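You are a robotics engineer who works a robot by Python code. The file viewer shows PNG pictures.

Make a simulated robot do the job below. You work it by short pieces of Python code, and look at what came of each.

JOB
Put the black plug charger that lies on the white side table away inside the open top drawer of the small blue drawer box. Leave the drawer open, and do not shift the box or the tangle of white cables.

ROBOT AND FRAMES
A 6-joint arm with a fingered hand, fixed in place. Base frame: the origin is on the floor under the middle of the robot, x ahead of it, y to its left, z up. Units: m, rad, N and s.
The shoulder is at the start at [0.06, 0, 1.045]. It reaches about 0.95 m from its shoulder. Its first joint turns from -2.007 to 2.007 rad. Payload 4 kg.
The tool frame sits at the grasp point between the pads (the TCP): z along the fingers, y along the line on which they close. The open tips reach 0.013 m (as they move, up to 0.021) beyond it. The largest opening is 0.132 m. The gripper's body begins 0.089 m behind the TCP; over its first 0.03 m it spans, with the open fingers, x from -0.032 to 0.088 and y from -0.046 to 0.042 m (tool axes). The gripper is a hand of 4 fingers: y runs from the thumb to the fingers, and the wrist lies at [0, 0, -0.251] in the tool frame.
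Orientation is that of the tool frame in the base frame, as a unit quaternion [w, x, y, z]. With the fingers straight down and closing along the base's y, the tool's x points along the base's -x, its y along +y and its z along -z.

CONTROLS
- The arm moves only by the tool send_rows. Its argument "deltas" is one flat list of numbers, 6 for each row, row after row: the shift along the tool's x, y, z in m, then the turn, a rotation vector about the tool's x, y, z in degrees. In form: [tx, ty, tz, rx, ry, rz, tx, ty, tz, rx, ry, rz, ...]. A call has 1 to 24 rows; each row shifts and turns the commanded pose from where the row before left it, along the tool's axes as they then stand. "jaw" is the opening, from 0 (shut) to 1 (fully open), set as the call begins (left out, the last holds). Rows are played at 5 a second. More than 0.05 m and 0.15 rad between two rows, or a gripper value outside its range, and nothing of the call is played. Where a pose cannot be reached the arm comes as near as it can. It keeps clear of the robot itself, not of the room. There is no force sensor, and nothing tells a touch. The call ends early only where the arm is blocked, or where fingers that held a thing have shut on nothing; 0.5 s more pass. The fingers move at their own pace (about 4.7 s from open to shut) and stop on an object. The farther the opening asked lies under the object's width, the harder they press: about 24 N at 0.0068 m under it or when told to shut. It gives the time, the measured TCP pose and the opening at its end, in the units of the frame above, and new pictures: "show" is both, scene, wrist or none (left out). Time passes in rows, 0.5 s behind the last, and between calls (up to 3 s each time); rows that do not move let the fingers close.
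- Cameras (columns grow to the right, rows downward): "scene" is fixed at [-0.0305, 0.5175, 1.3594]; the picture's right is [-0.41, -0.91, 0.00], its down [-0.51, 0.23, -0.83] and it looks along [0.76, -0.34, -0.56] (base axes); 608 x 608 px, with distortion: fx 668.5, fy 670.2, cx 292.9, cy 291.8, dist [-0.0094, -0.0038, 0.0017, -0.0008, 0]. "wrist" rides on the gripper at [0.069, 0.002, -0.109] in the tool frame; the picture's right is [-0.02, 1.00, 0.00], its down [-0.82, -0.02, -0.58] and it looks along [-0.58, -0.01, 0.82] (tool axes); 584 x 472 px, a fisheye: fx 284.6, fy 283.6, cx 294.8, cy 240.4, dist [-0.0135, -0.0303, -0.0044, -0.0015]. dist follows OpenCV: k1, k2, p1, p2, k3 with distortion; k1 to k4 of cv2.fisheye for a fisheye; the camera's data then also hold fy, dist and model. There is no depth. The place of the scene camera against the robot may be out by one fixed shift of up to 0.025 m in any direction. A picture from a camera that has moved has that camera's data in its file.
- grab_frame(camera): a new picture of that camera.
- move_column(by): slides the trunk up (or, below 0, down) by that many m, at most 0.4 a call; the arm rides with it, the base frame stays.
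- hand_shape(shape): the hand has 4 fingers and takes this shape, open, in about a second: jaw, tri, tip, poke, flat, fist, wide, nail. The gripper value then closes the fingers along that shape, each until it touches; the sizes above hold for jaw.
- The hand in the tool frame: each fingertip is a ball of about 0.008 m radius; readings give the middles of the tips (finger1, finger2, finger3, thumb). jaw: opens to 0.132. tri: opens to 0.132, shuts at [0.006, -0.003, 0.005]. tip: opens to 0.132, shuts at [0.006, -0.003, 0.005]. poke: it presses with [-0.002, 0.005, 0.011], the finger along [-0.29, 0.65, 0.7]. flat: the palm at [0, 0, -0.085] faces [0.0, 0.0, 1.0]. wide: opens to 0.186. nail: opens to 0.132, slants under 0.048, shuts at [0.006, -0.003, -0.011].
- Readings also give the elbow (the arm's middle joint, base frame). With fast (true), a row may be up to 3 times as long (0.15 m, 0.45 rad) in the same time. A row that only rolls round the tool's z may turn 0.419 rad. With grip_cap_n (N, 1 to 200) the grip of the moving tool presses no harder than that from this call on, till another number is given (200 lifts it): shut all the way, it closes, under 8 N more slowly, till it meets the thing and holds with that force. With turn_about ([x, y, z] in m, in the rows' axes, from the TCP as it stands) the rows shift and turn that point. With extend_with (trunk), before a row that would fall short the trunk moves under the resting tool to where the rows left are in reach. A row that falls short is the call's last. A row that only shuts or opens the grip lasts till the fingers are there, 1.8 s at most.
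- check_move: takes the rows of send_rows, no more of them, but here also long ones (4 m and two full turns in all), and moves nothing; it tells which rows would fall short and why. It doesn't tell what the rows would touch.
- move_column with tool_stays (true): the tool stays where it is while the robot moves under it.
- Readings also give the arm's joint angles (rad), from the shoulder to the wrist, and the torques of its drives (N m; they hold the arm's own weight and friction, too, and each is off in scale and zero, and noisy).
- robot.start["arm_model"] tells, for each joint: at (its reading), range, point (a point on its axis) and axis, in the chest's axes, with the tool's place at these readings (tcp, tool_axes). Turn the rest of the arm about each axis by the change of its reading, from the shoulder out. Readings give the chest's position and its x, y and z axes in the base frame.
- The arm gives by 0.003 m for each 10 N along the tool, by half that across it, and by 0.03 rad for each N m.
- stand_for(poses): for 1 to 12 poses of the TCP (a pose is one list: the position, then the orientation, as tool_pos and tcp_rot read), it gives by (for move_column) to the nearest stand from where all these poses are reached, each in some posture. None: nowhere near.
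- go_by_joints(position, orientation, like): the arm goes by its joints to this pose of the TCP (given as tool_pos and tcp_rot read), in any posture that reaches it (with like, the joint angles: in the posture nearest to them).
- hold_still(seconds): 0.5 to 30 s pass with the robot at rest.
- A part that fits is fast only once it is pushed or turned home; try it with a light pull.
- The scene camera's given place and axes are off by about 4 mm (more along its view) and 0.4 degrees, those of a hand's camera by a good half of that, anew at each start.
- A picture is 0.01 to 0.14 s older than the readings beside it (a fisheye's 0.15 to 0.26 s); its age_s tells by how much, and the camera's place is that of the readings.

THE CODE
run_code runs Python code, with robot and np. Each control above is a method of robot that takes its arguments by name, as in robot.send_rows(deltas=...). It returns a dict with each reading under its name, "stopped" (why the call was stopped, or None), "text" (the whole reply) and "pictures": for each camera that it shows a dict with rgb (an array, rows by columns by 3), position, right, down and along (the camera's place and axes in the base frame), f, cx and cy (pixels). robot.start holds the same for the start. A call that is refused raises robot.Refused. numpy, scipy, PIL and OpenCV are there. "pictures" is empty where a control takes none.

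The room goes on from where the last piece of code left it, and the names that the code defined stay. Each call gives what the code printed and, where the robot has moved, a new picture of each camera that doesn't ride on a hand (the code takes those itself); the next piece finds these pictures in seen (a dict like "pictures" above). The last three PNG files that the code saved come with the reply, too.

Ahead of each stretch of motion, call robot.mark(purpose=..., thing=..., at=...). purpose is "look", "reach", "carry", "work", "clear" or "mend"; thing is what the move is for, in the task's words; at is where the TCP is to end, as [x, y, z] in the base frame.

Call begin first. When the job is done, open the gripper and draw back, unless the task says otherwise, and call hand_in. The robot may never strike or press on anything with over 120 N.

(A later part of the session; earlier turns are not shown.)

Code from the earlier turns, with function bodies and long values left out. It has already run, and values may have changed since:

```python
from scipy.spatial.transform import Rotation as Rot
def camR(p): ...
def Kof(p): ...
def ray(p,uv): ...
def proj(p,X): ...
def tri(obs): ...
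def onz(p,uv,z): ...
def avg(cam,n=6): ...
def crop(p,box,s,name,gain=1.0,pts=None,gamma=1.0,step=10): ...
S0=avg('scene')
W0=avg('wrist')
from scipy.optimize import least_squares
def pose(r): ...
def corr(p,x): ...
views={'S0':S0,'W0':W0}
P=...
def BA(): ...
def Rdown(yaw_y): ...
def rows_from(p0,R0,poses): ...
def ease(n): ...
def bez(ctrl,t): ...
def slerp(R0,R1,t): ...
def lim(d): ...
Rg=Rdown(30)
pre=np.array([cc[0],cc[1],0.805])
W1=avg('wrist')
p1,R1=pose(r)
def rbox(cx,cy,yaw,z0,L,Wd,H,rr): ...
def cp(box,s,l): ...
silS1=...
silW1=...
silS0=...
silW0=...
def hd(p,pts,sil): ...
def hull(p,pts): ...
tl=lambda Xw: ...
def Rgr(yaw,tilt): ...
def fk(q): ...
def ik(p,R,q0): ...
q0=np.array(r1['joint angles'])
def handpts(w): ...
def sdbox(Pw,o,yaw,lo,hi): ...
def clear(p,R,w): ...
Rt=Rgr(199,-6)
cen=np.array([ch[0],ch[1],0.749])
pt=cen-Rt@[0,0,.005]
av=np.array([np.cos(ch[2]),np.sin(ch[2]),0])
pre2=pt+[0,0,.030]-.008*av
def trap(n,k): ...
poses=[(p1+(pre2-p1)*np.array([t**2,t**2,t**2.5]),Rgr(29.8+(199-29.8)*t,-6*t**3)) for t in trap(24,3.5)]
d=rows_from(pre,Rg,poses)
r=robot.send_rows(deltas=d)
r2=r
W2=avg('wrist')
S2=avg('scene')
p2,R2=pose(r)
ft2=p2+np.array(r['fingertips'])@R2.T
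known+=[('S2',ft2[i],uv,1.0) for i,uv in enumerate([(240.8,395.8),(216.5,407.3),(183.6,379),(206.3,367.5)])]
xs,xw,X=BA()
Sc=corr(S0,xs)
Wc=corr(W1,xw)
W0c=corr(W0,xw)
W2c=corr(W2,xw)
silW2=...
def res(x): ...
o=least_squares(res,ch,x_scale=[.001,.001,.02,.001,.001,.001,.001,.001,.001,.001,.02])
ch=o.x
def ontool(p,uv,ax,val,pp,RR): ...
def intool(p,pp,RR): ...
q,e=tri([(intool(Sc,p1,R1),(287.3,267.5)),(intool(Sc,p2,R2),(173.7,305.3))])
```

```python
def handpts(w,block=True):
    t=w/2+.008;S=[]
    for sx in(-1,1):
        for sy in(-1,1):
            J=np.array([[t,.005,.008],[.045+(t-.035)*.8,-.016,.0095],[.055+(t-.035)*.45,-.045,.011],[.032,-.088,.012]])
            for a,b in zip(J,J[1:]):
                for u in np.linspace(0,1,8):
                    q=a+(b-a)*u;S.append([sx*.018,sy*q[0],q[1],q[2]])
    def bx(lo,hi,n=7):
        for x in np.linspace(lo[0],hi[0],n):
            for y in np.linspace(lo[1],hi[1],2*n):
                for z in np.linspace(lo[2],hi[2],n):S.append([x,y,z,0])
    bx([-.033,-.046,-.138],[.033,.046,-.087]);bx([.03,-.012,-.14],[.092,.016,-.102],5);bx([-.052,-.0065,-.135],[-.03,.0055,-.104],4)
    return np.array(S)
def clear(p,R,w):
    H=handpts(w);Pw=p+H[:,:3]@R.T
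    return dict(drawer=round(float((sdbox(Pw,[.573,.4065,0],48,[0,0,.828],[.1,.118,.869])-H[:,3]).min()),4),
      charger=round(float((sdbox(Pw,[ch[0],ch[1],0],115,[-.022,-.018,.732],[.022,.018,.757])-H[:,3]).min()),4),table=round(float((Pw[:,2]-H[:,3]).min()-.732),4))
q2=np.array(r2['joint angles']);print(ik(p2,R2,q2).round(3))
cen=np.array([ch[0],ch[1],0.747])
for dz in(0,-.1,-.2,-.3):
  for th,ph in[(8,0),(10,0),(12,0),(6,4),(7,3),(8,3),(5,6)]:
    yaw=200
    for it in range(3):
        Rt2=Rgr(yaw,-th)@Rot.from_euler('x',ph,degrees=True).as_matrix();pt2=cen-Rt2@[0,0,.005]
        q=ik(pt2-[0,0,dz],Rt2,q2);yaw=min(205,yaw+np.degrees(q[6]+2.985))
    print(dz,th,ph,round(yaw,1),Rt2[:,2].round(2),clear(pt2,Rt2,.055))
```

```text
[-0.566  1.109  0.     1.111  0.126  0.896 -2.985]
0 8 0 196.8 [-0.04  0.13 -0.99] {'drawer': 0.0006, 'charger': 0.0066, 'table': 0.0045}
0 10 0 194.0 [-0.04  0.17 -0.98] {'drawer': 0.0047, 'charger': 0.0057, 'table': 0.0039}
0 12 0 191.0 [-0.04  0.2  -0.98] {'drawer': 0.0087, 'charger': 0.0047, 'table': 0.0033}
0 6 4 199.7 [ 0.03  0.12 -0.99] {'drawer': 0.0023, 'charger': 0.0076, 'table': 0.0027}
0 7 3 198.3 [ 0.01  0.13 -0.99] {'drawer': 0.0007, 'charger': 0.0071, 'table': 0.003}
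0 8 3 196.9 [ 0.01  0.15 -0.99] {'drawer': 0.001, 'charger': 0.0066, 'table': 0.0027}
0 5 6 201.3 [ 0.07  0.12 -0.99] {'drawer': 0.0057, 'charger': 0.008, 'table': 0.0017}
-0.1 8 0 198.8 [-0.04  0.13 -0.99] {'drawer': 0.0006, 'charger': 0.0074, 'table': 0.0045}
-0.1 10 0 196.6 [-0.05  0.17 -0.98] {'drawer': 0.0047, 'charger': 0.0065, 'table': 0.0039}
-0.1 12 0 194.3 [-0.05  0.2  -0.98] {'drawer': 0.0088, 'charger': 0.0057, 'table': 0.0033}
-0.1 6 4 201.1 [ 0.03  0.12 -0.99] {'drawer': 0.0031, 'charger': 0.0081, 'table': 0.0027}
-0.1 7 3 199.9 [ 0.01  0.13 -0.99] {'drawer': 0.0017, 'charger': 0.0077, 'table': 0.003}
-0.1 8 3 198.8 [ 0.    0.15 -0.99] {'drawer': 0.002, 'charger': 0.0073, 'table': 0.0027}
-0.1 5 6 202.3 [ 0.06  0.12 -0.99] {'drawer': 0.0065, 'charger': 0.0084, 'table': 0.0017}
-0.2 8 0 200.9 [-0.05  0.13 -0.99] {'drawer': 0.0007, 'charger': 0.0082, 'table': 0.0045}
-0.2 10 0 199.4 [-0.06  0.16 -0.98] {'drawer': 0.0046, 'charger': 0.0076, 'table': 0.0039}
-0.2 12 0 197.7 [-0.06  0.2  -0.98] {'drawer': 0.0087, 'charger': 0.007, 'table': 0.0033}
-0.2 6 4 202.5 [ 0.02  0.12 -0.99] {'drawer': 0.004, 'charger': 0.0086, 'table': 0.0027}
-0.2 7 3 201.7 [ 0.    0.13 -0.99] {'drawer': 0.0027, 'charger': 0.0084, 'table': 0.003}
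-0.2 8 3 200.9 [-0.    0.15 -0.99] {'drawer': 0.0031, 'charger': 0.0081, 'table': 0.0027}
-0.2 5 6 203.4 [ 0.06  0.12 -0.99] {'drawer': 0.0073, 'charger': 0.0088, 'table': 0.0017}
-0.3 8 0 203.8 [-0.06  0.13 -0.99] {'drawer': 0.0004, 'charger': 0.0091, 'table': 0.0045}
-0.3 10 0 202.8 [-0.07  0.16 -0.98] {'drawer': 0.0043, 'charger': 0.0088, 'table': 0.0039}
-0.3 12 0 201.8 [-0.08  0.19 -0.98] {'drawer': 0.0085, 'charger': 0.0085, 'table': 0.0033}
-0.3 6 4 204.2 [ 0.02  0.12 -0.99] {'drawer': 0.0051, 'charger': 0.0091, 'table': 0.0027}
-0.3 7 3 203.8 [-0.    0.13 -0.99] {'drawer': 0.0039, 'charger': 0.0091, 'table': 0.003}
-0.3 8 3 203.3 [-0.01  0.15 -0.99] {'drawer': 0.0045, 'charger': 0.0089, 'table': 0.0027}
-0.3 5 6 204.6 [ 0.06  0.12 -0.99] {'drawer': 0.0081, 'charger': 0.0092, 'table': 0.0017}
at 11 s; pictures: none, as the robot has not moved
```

```python
bv=np.array([av[1],-av[0],0])
Rq=Rgr(201,-5)@Rot.from_euler('x',6,degrees=True).as_matrix()
pq=np.array([ch[0],ch[1],0.7478])-.0018*bv-.0005*av-Rq@[0,0,.005]
n=7
poses=[(p2+(pq-p2)*np.array([t**1.5,t**1.5,t]),slerp(Rt,Rq,min(1,1.6*t))) for t in ease(n)]
for q,Q in poses:print(q.round(4),clear(q,Q,.055))
d=rows_from(p2,Rt,poses);c=robot.check_move(deltas=d)['text'];print(c)
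if c.startswith('every'):
    robot.mark(purpose='reach',thing='black plug charger',at=[float(v) for v in pq])
    r=robot.send_rows(deltas=d);print(r['text'],r['stopped'])
    r3=r;W3=avg('wrist',3);S3=avg('scene',3);p3,R3=pose(r);ft3=p3+np.array(r['fingertips'])@R3.T
    print(p3-pq,np.degrees(Rot.from_matrix(Rq.T@R3).as_rotvec()));print(ft3.round(4))
    W3c=corr(W3,xw)
    crop(W3,(150,100,450,340),4,'a.png',1.5,step=20,pts=[(hull(W3c,rbox(*ch[:8])),'red')]+[([q],'cyan') for q in proj(W3c,ft3)])
    crop(S3,(110,250,310,460),6,'b.png',1.4,step=20)
```

```text
[0.5835 0.3603 0.7808] {'drawer': 0.0215, 'charger': 0.015, 'table': 0.0336}
[0.5832 0.361  0.7765] {'drawer': 0.0173, 'charger': 0.0124, 'table': 0.0286}
[0.5828 0.3624 0.7707] {'drawer': 0.0125, 'charger': 0.0093, 'table': 0.0217}
[0.5821 0.3643 0.7644] {'drawer': 0.0102, 'charger': 0.0069, 'table': 0.0143}
[0.5814 0.3665 0.7586] {'drawer': 0.0087, 'charger': 0.006, 'table': 0.0084}
[0.5808 0.3682 0.7544] {'drawer': 0.0078, 'charger': 0.0061, 'table': 0.0042}
[0.5805 0.3689 0.7528] {'drawer': 0.0074, 'charger': 0.0061, 'table': 0.0025}
every row is in reach
fingertips at the last pose, as now bent (base frame): [[0.555, 0.342, 0.743], [0.542, 0.375, 0.746], [0.608, 0.4, 0.754], [0.621, 0.367, 0.751]]
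time_s: 12.8
tool_pos: [0.5808, 0.3716, 0.7533]
tcp_rot: [-0.065, 0.821, -0.567, -0.007]
width: 0.0554
shape: jaw
fingertips: [[0.0187, 0.035, 0.0054], [-0.0177, 0.0352, 0.0049], [-0.0176, -0.0353, 0.0054], [0.0179, -0.0363, 0.0046]]
joint angles: [-0.595, 1.117, 0.0, 1.213, 0.093, 0.695, -2.978]
joint torques: [0.91, -33.38, -1.04, -7.26, 0.01, 0.1, -0.07]
elbow: [0.3634, 0.2063, 1.183]
joints allow a turn about the tool's z of: [5.934, 0.0]
trunk travel left (down, up): [-0.752, 0.238]
chest position: [0.001, -0.0006, 1.0442]
chest axes: [[1.0, 0.0, 0.0], [0.0, 1.0, 0.0], [0.0, 0.0, 1.0]] None
[0.00027184 0.0026837  0.00054631] [-0.30708523  0.11236956  0.00492244]
[[0.5552 0.3426 0.7429]
 [0.542  0.3764 0.7465]
 [0.6078 0.4009 0.7529]
 [0.6213 0.3681 0.7508]]
at 13 s; pictures: scene, a.png, b.png
```

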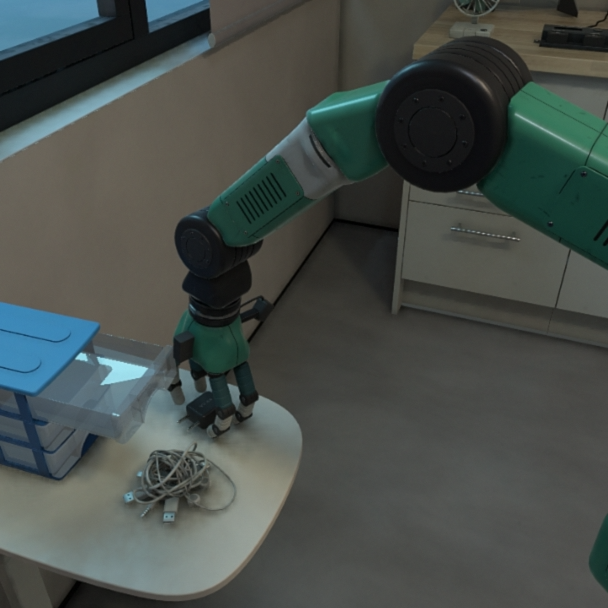

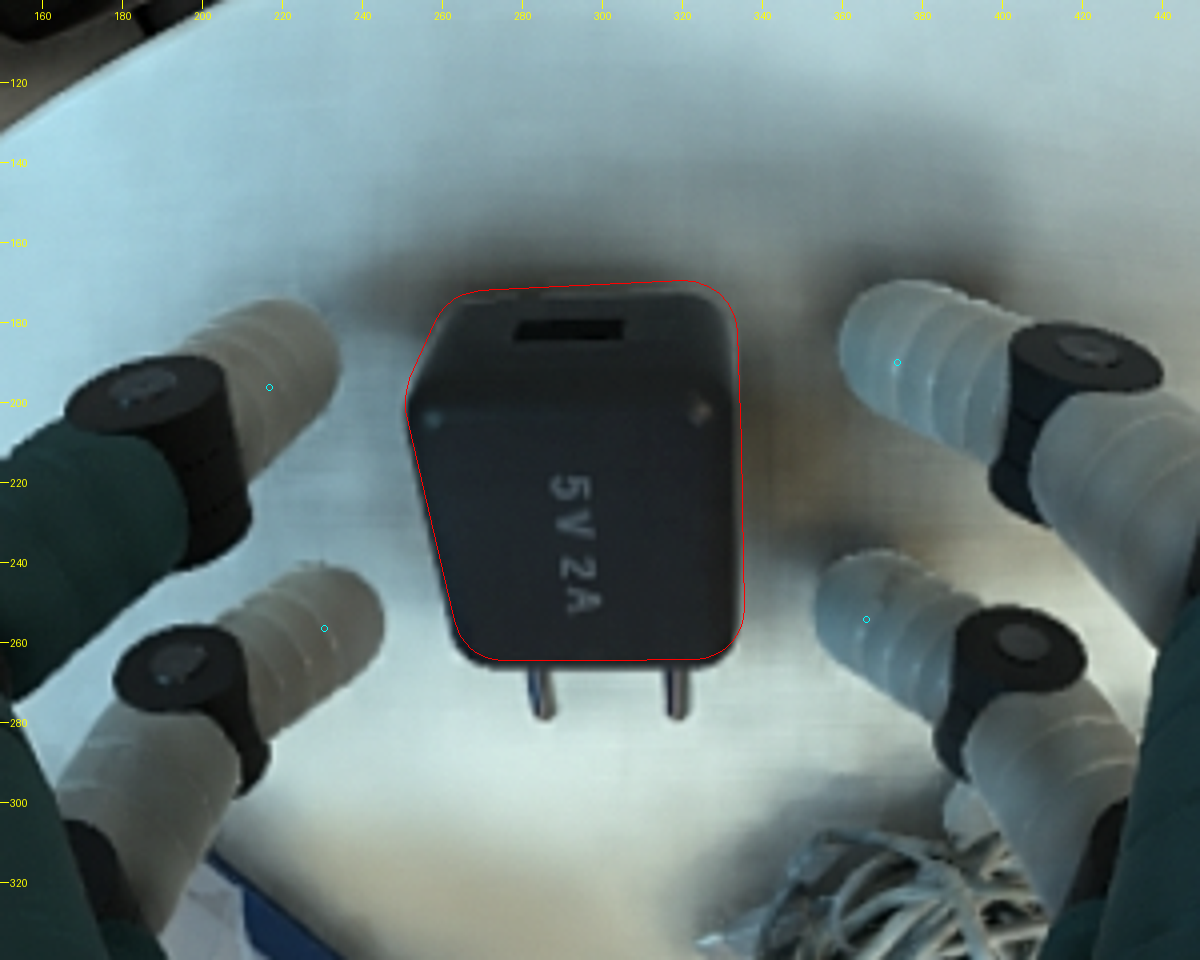

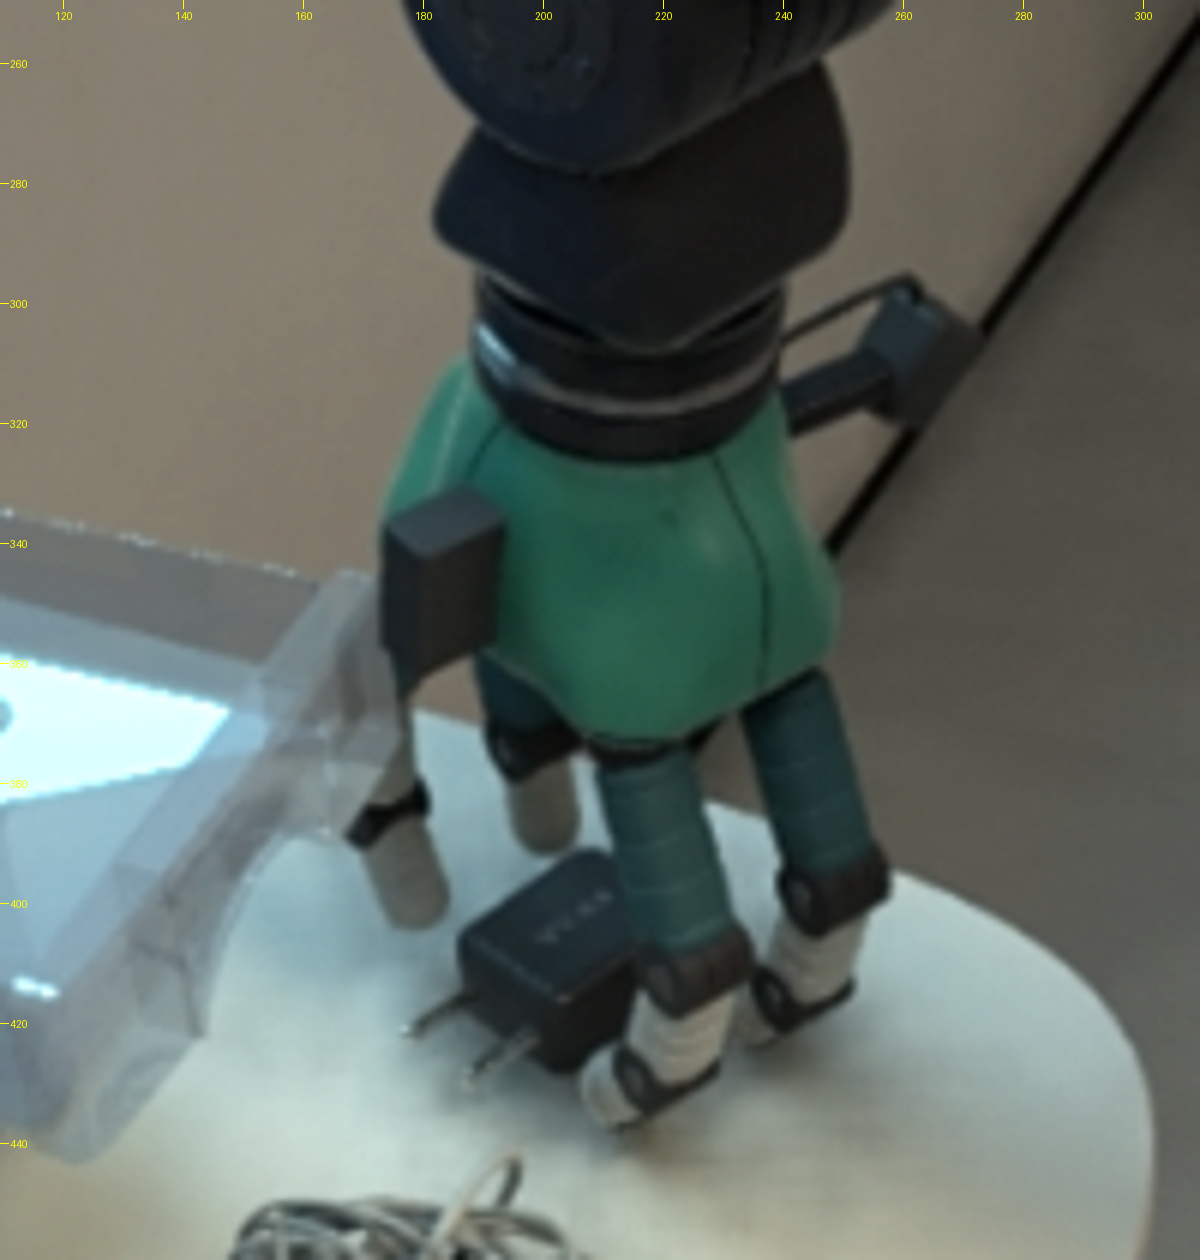

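```python
r=robot.send_rows(deltas=[0.]*6,jaw=0.0,grip_cap_n=10);print(r['text'],r['stopped'])
r4=r;W4=avg('wrist',3);S4=avg('scene',3);p4,R4=pose(r)
crop(W4,(150,100,450,340),4,'a.png',1.5,step=20,pts=[(hull(corr(W4,xw),rbox(*ch[:8])),'red')])
crop(S4,(110,250,310,460),6,'b.png',1.4,step=20)
```

```text
time_s: 14.5
tool_pos: [0.5808, 0.3716, 0.7531]
tcp_rot: [-0.065, 0.821, -0.567, -0.007]
width: 0.0318
shape: jaw
fingertips: [[0.0177, 0.0219, 0.0045], [-0.0187, 0.0235, 0.0052], [-0.0181, -0.0232, 0.0041], [0.0197, -0.0216, 0.005]]
joint angles: [-0.595, 1.117, 0.0, 1.215, 0.093, 0.695, -2.978]
joint torques: [1.11, -33.78, -0.99, -6.77, 0.05, 0.04, -0.1]
elbow: [0.3634, 0.2063, 1.183]
joints allow a turn about the tool's z of: [5.934, 0.0]
trunk travel left (down, up): [-0.752, 0.238]
chest position: [0.001, -0.0006, 1.0442]
chest axes: [[1.0, 0.0, 0.0], [0.0, 1.0, 0.0], [0.0, 0.0, 1.0]] None
at 15 s; pictures: scene, a.png, b.png
```

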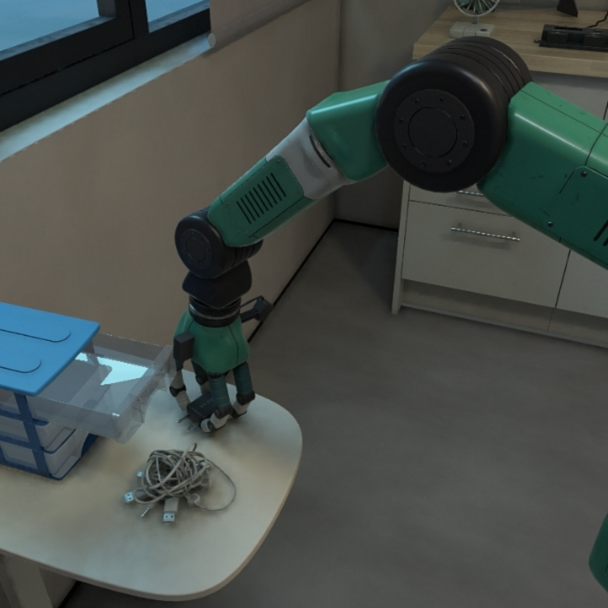

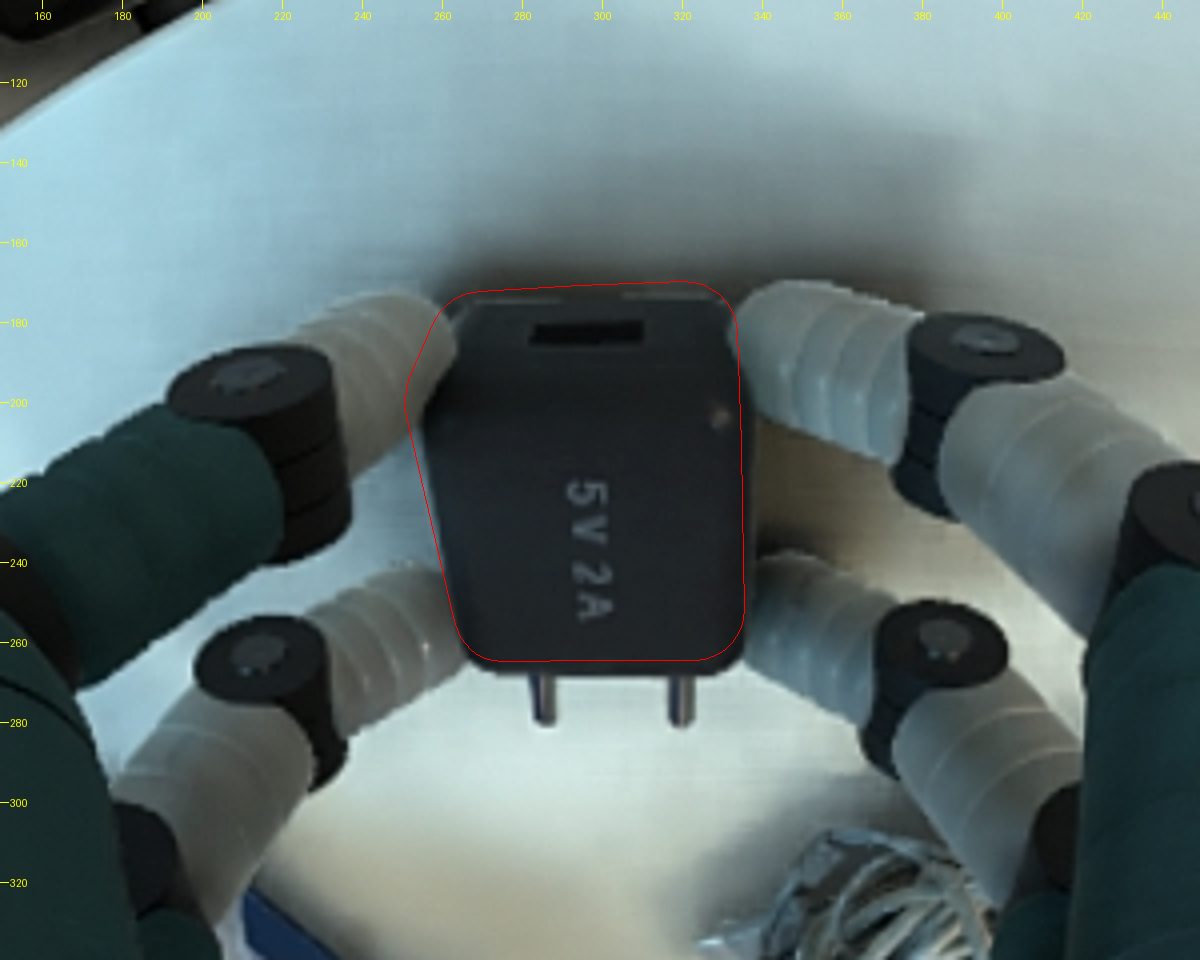

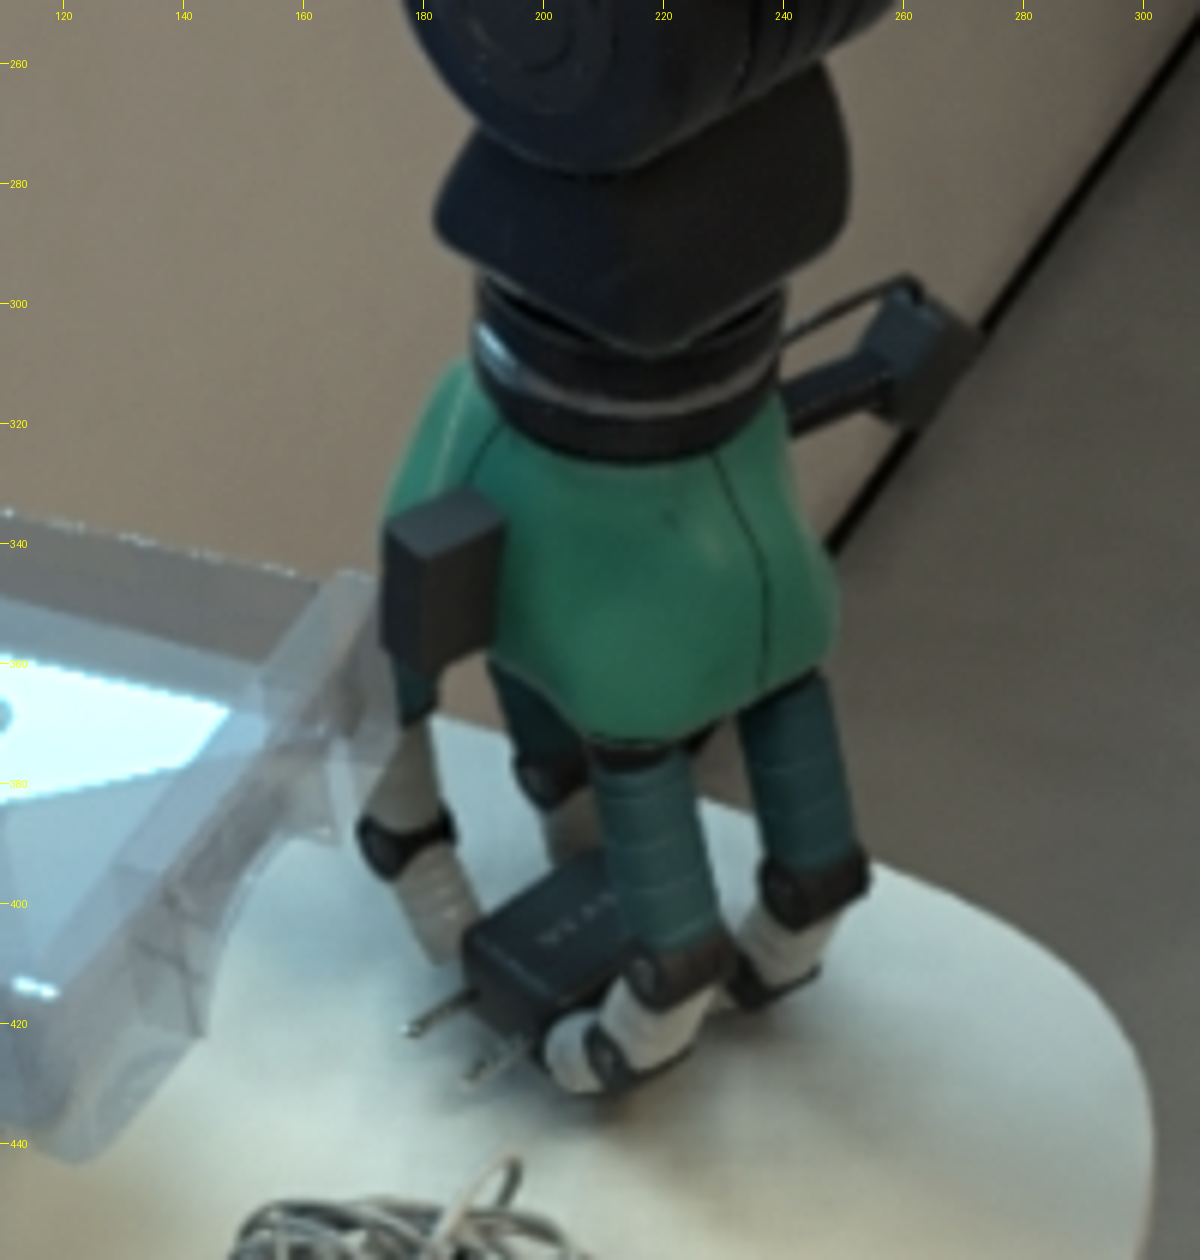

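```python
zl,zd=.8745,.868
G={n:onz(Sc,uv,z) for n,uv,z in [('lidF',(99.3,323.5),zl),('lidN',(35.5,393),zl),('lidFback',(0,301.5),zl),('drF',(172,346),zd),('drN',(118.5,415),zd),('drNin',(111,413),zd),('drNs',(50,398),zd-.002),('drFs',(100,332.5),zd-.002),('drFin',(165,344),zd)]}
for k,v in G.items():print(k,v.round(4))
ang=lambda v:np.degrees(np.arctan2(v[1],v[0]))
print(ang(G['lidFback']-G['lidF']),ang(G['lidN']-G['lidF'])-90,ang(G['drN']-G['drF'])-90)
mid=(G['lidF']+G['lidN']+G['drNin']+G['drFin'])/4;print('mid',mid,np.linalg.norm((G['lidF']+G['lidN']-G['drNin']-G['drFin'])[:2]/2))
ua=np.array([np.cos(np.radians(48)),np.sin(np.radians(48)),0]);ub=np.array([-ua[1],ua[0],0])
# charger points in the tool frame
cw=rbox(.581,.3718,np.radians(112),.732,.043,.036,.025,.002)[::7]
a2=np.array([np.cos(np.radians(112)),np.sin(np.radians(112)),0]);b2=np.array([a2[1],-a2[0],0])
cw=np.vstack([cw]+[np.array([.581,.3718,.744])+a2*l+b2*m for l in(.03,.042) for m in(-.0115,.0115)])
ct=(cw-p4)@R4
def clear2(p,R,w=.032):
    H=np.vstack([handpts(w),np.c_[ct,np.zeros(len(ct))]]);Pw=p+H[:,:3]@R.T
    return [round(float((sdbox(Pw,[.573,.4065,0],48,lo,hi)-H[:,3]).min()),4) for lo,hi in [([0,0,.828],[.1,.118,.87]),([.096,-.007,.73],[.28,.125,.878])]]
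Rz=lambda a:Rot.from_euler('z',a,degrees=True).as_matrix()
Rh=Rz(-64)@Rq
ph_=np.array([mid[0],mid[1],.915])-.007*ua
ctrl=[p4,p4-.035*av-.012*bv+[0,0,.045],p4-.06*av-.02*bv+[0,0,.2],[ph_[0],ph_[1]-.04,.965],ph_]
poses=[(bez(ctrl,t),Rz(-64*t**1.5)@Rq) for t in trap(22,5)]
for q,Q in poses:print(q.round(3),clear2(q,Q))
d=rows_from(p4,Rq,poses);print(lim(d));print(robot.check_move(deltas=d)['text'])
```

```text
lidF [0.6427 0.476  0.8745]
lidN [0.5475 0.5609 0.8745]
lidFback [0.7416 0.5821 0.8745]
drF [0.5727 0.4061 0.868 ]
drN [0.4858 0.4871 0.868 ]
drNin [0.4919 0.4936 0.868 ]
drNs [0.5434 0.5483 0.866 ]
drFs [0.6362 0.4778 0.866 ]
drFin [0.5797 0.4126 0.868 ]
47.0128173916073 48.28584627499052 47.0060163102693
mid [0.56545634 0.48575738 0.87125   ] 0.08829279974722153
[0.581 0.37  0.755] [0.0063, 0.0672]
[0.581 0.367 0.76 ] [0.0082, 0.0703]
[0.582 0.362 0.768] [0.0123, 0.0749]
[0.582 0.357 0.78 ] [0.0227, 0.0807]
[0.583 0.351 0.797] [0.0353, 0.0871]
[0.583 0.348 0.815] [0.0283, 0.0921]
[0.583 0.346 0.834] [0.0209, 0.0957]
[0.582 0.347 0.853] [0.0214, 0.0987]
[0.581 0.35  0.871] [0.0179, 0.0969]
[0.58  0.355 0.888] [0.0146, 0.0921]
[0.578 0.363 0.902] [0.0238, 0.0872]
[0.576 0.373 0.915] [0.028, 0.0832]
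[0.574 0.385 0.925] [0.0344, 0.0797]
[0.571 0.398 0.932] [0.0413, 0.0759]
[0.569 0.413 0.937] [0.0458, 0.0714]
[0.567 0.428 0.938] [0.0472, 0.0657]
[0.564 0.443 0.937] [0.0456, 0.0587]
[0.562 0.457 0.932] [0.041, 0.0502]
[0.561 0.468 0.927] [0.0354, 0.0424]
[0.561 0.475 0.921] [0.03, 0.0359]
[0.561 0.479 0.917] [0.026, 0.0313]
[0.561 0.481 0.915] [0.0238, 0.0288]
(np.float64(0.019), np.float64(0.086))
every row is in reach
fingertips at the last pose, as now bent (base frame): [[0.533, 0.481, 0.907], [0.556, 0.509, 0.909], [0.59, 0.477, 0.914], [0.565, 0.45, 0.911]]
at 15 s; pictures: scene
```

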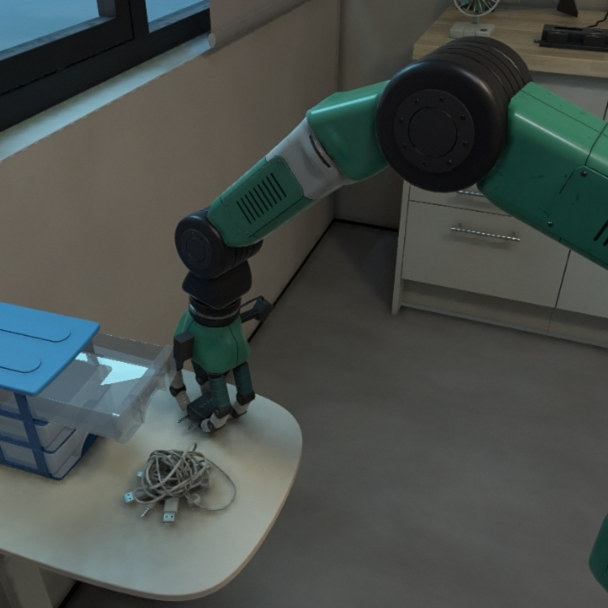

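```python
robot.mark(purpose='carry',thing='black plug charger',at=[float(ph_[0]),float(ph_[1]),0.855])
r=robot.send_rows(deltas=d);print(r['text'],r['stopped'])
r5=r;W5=avg('wrist');S5=avg('scene');p5,R5=pose(r);ft5=p5+np.array(r['fingertips'])@R5.T
print(p5-ph_)
W5c=corr(W5,xw)
def seg(p,pts): return proj(p,np.vstack([np.linspace(a,b,12) for a,b in zip(pts,pts[1:])]))
rim=[G[k] for k in('drFs','drFin','drNin','drNs')]
crop(W5,(0,0,584,472),2,'a.png',1.3,step=50,pts=[(seg(W5c,rim),'red'),(seg(W5c,[G['lidF'],G['lidN']]),'red'),(hull(W5c,p5+ct[:-4]@R5.T),'yellow')])
crop(W5,(90,60,500,340),3,'c.png',1.3,step=20)
crop(S5,(0,240,200,460),6,'b.png',1.4,step=20,pts=[([q],'red') for q in proj(Sc,ft5)])
```

```text
time_s: 19.3
tool_pos: [0.5606, 0.4783, 0.9148]
tcp_rot: [0.062, -0.396, 0.916, -0.032]
width: 0.0317
shape: jaw
fingertips: [[0.0177, 0.0219, 0.0045], [-0.0187, 0.0235, 0.0052], [-0.0181, -0.0232, 0.0041], [0.0197, -0.0216, 0.005]]
joint angles: [-0.803, 1.129, 0.0, 0.613, -0.11, 1.311, -1.56]
joint torques: [1.13, -36.5, -0.85, -7.8, -0.15, 0.07, -0.16]
elbow: [0.3192, 0.264, 1.1779]
joints allow a turn about the tool's z of: [4.538, -1.396]
trunk travel left (down, up): [-0.752, 0.238]
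chest position: [0.0011, -0.0005, 1.0442]
chest axes: [[1.0, 0.0, -0.0001], [0.0, 1.0, -0.0001], [0.0001, 0.0001, 1.0]] None
[-0.00017243 -0.00225537 -0.0002    ]
at 19 s; pictures: scene, a.png, c.png, b.png
```

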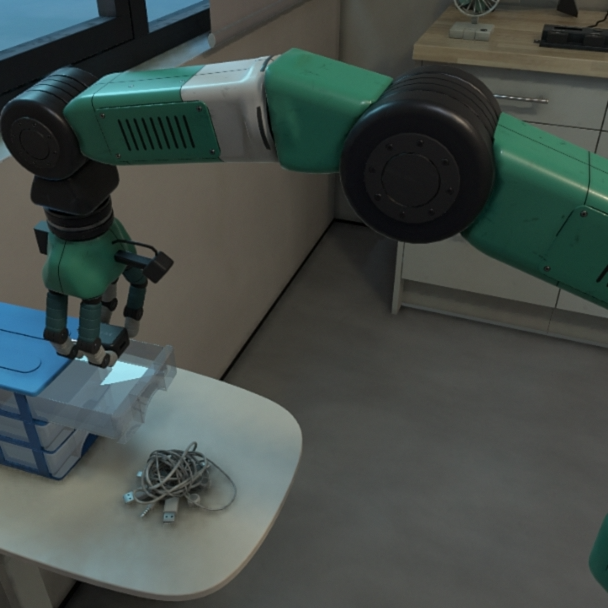

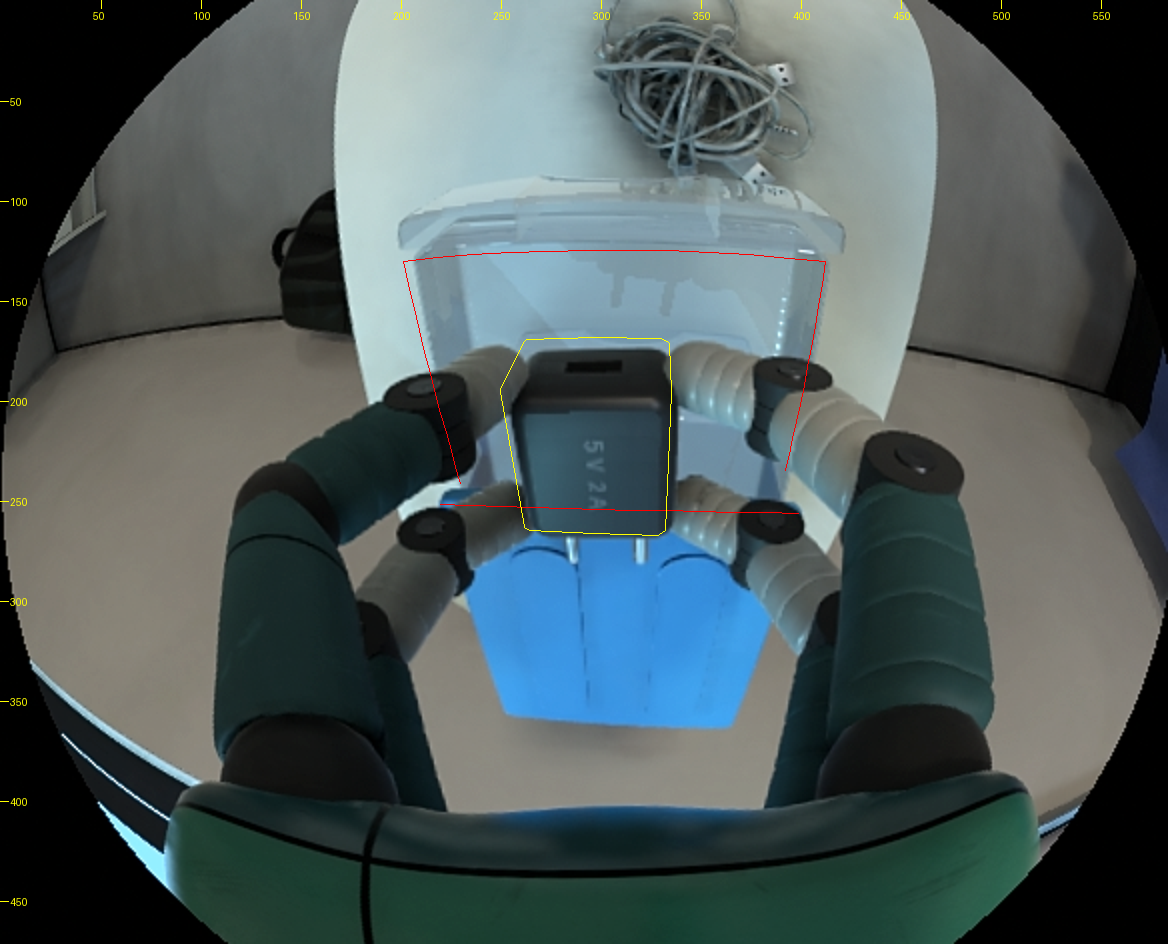

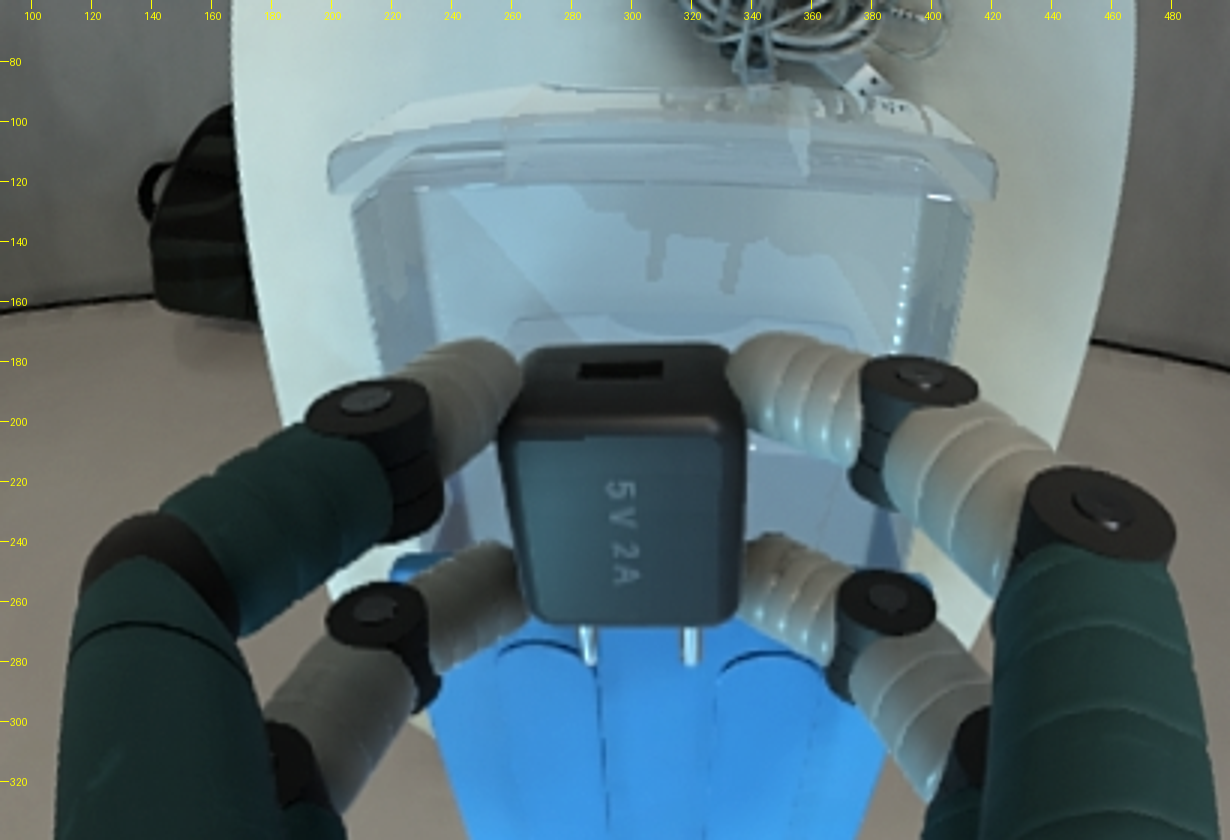

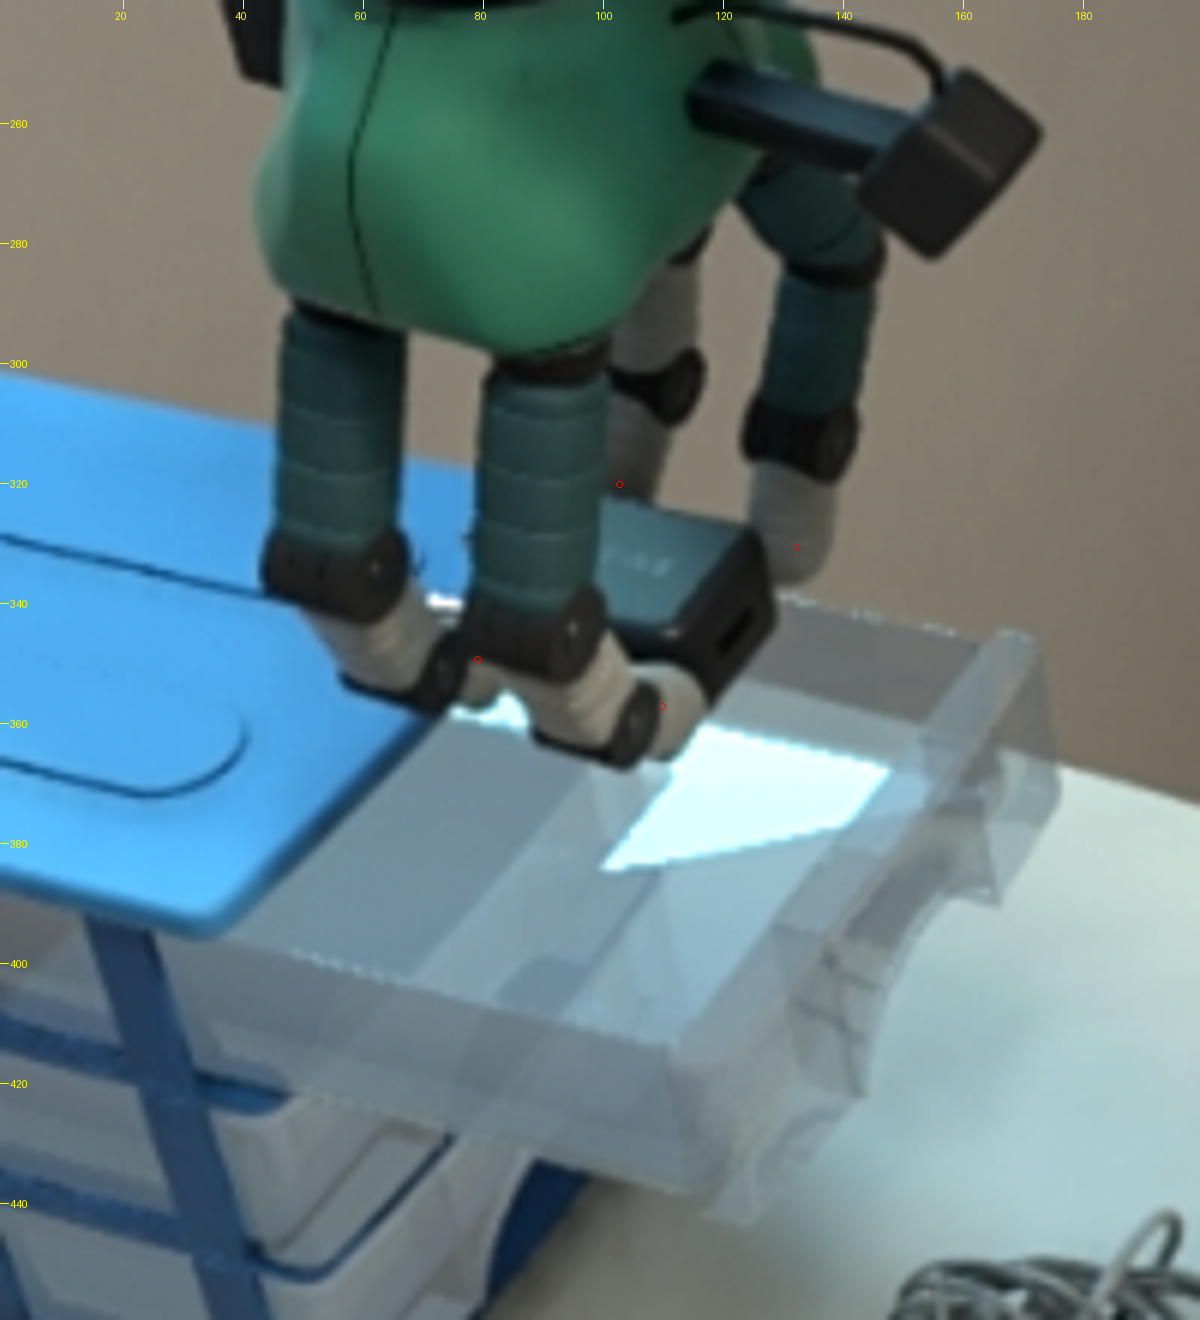

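```python
ua=np.array([np.cos(np.radians(47.3)),np.sin(np.radians(47.3)),0]);ub=np.array([-ua[1],ua[0],0])
o5=np.array([p5[0],p5[1],0]);D=lambda q:np.array([(q-o5)@ua,(q-o5)@ub,q[2]]).round(4)
def lineX(sa,sb,ws):
    n=np.cross(ray(Sc,sa),ray(Sc,sb));out=[]
    for w in ws:
        dd=ray(W5c,w);out.append(D(W5c['position']+dd*((Sc['position']-W5c['position'])@n)/(dd@n)))
    return out
print('far top',lineX((100,332.5),(160,345),[(207,131),(217,180)]))
print('far floor',lineX((82,351.5),(148,367.5),[(227.5,125),(236,173)]))
print('near top',lineX((50,398),(111,413),[(413,133),(406,180)]))
print('near floor',lineX((50,422),(115,438),[(396,126),(388.5,177)]))
for n,a,b in[('lidF',(99.3,325),(220,246)),('lidN',(35.5,394),(399,252)),('drFout',(172,346),(199,111)),('drNout',(118.5,415),(421,113)),('drFin',(165,344),(200,123)),('drNin',(111,413),(420,126))]:
    q,e=tri([(Sc,a),(W5c,b)]);print(n,D(q),e)
print('front floor edge',D(onz(W5c,(310,120),.833)),'front rim',D(onz(W5c,(310,108),.868)),D(onz(W5c,(310,120),.868)))
for n,a,b in[('f1 pip',(95,344),(458.5,230)),('f1 dip',(105.5,360),(396.5,184)),('th dip',(139,312.5),(211,193)),('f2 dip',(74,351),(385,259)),('5',(109,334),(296,223))]:
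    q,e=tri([(Sc,a),(W5c,b)]);print(n,D(q),(R5.T@(q-p5)).round(4),e)
cw5=p5+ct@R5.T;A=np.array([D(q) for q in cw5]);print('charger',A.min(0),A.max(0))
for w in(.032,.046):
    H=handpts(w);Pw=p5+H[:,:3]@R5.T;A=np.array([D(q) for q in Pw]);m=A[:,2]-.06-H[:,3]*.5<.868
    print(w,(A[m]-H[m,3:]).min(0),(A[m]+H[m,3:]).max(0))
```

```text
far top [array([-0.0345, -0.0548,  0.8683]), array([-0.0014, -0.0543,  0.8683])]
far floor [array([-0.0247, -0.0577,  0.8249]), array([ 0.0143, -0.0559,  0.8272])]
near top [array([-0.0341,  0.0613,  0.8686]), array([-0.004 ,  0.0615,  0.8683])]
near floor [array([-0.0263,  0.0607,  0.8304]), array([0.0147, 0.0601, 0.8284])]
lidF [ 0.0547 -0.0635  0.8697] [0.0014, 0.0014]
lidN [0.051  0.066  0.8727] [0.0011, 0.0011]
drFout [-0.047  -0.0562  0.8702] [0.001, 0.001]
drNout [-0.0468  0.0638  0.8714] [0.0002, 0.0002]
drFin [-0.0394 -0.0556  0.8718] [0.0018, 0.0018]
drNin [-0.0389  0.0641  0.8719] [0.0007, 0.0007]
front floor edge [-0.0283  0.0024  0.833 ] front rim [-0.0449  0.0047  0.868 ] [-0.038   0.0045  0.868 ]
f1 pip [-0.0302  0.0554  0.9528] [ 0.027   0.0506 -0.0463] [0.0009, 0.0009]
f1 dip [-0.0275  0.0414  0.9209] [ 0.027   0.0401 -0.0129] [0.0009, 0.0009]
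th dip [-0.0285 -0.0284  0.9325] [ 0.0267 -0.0306 -0.0169] [0.0009, 0.0009]
f2 dip [0.0094 0.0418 0.9236] [-0.01    0.0407 -0.0124] [0.0004, 0.0004]
5 [-0.0061  0.001   0.9193] [ 0.0057  0.0004 -0.0051] [0.0004, 0.0004]
charger [-0.0216 -0.0185  0.8935] [0.0423 0.0179 0.9189]
0.032 [-0.02942857 -0.04208571  0.8977    ] [0.02671429 0.05252857 0.94282857]
0.046 [-0.02932857 -0.04778571  0.8969    ] [0.02681429 0.05742857 0.94232857]
at 19 s; pictures: none, as the robot has not moved
```

```python
pp=p5-.0015*ub+.001*ua;pp[2]=.8545
poses=[(p5+(pp-p5)*np.array([min(1,2*t),min(1,2*t),t]),Rh) for t in ease(9)]
d=rows_from(p5,Rh,poses);c=robot.check_move(deltas=d)['text'];print(c)
if c.startswith('every'):
    robot.mark(purpose='carry',thing='black plug charger',at=[float(v) for v in pp])
    r=robot.send_rows(deltas=d);print(r['text'],r['stopped'])
    r6=r;W6=avg('wrist');S6=avg('scene');p6,R6=pose(r);print(D(p6))
    W6c=corr(W6,xw)
    crop(W6,(90,60,500,340),3,'c.png',1.3,step=20)
    crop(S6,(0,270,200,490),6,'b.png',1.4,step=20)
    tips=p6+ct[-2:]@R6.T
    for zf in(.826,.829,.832):
        m=(p5+ct[-2:]@R5.T);m[:,2]=2*zf-m[:,2];print(zf,proj(W5c,m).round(1).tolist())
```

```text
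every row is in reach
fingertips at the last pose, as now bent (base frame): [[0.535, 0.481, 0.846], [0.558, 0.508, 0.849], [0.592, 0.476, 0.854], [0.567, 0.45, 0.851]]
time_s: 21.3
tool_pos: [0.5627, 0.4801, 0.855]
tcp_rot: [0.062, -0.396, 0.916, -0.032]
width: 0.0317
shape: jaw
fingertips: [[0.0177, 0.0219, 0.0045], [-0.0187, 0.0235, 0.0052], [-0.0181, -0.0232, 0.0041], [0.0197, -0.0216, 0.005]]
joint angles: [-0.799, 1.18, 0.0, 0.698, -0.115, 1.176, -1.548]
joint torques: [0.89, -36.71, -0.87, -7.44, -0.1, 0.03, -0.04]
elbow: [0.3191, 0.2678, 1.1583]
joints allow a turn about the tool's z of: [4.538, -1.396]
trunk travel left (down, up): [-0.752, 0.238]
chest position: [0.0011, -0.0006, 1.0442]
chest axes: [[1.0, 0.0, -0.0001], [0.0, 1.0, 0.0], [0.0001, 0.0, 1.0]] None
[ 2.70e-03 -3.00e-04  8.55e-01]
0.826 [[325.1, 162.7], [302.9, 162.5]]
0.829 [[325.0, 165.0], [302.4, 164.8]]
0.832 [[324.9, 167.5], [301.9, 167.3]]
at 21 s; pictures: scene, c.png, b.png
```

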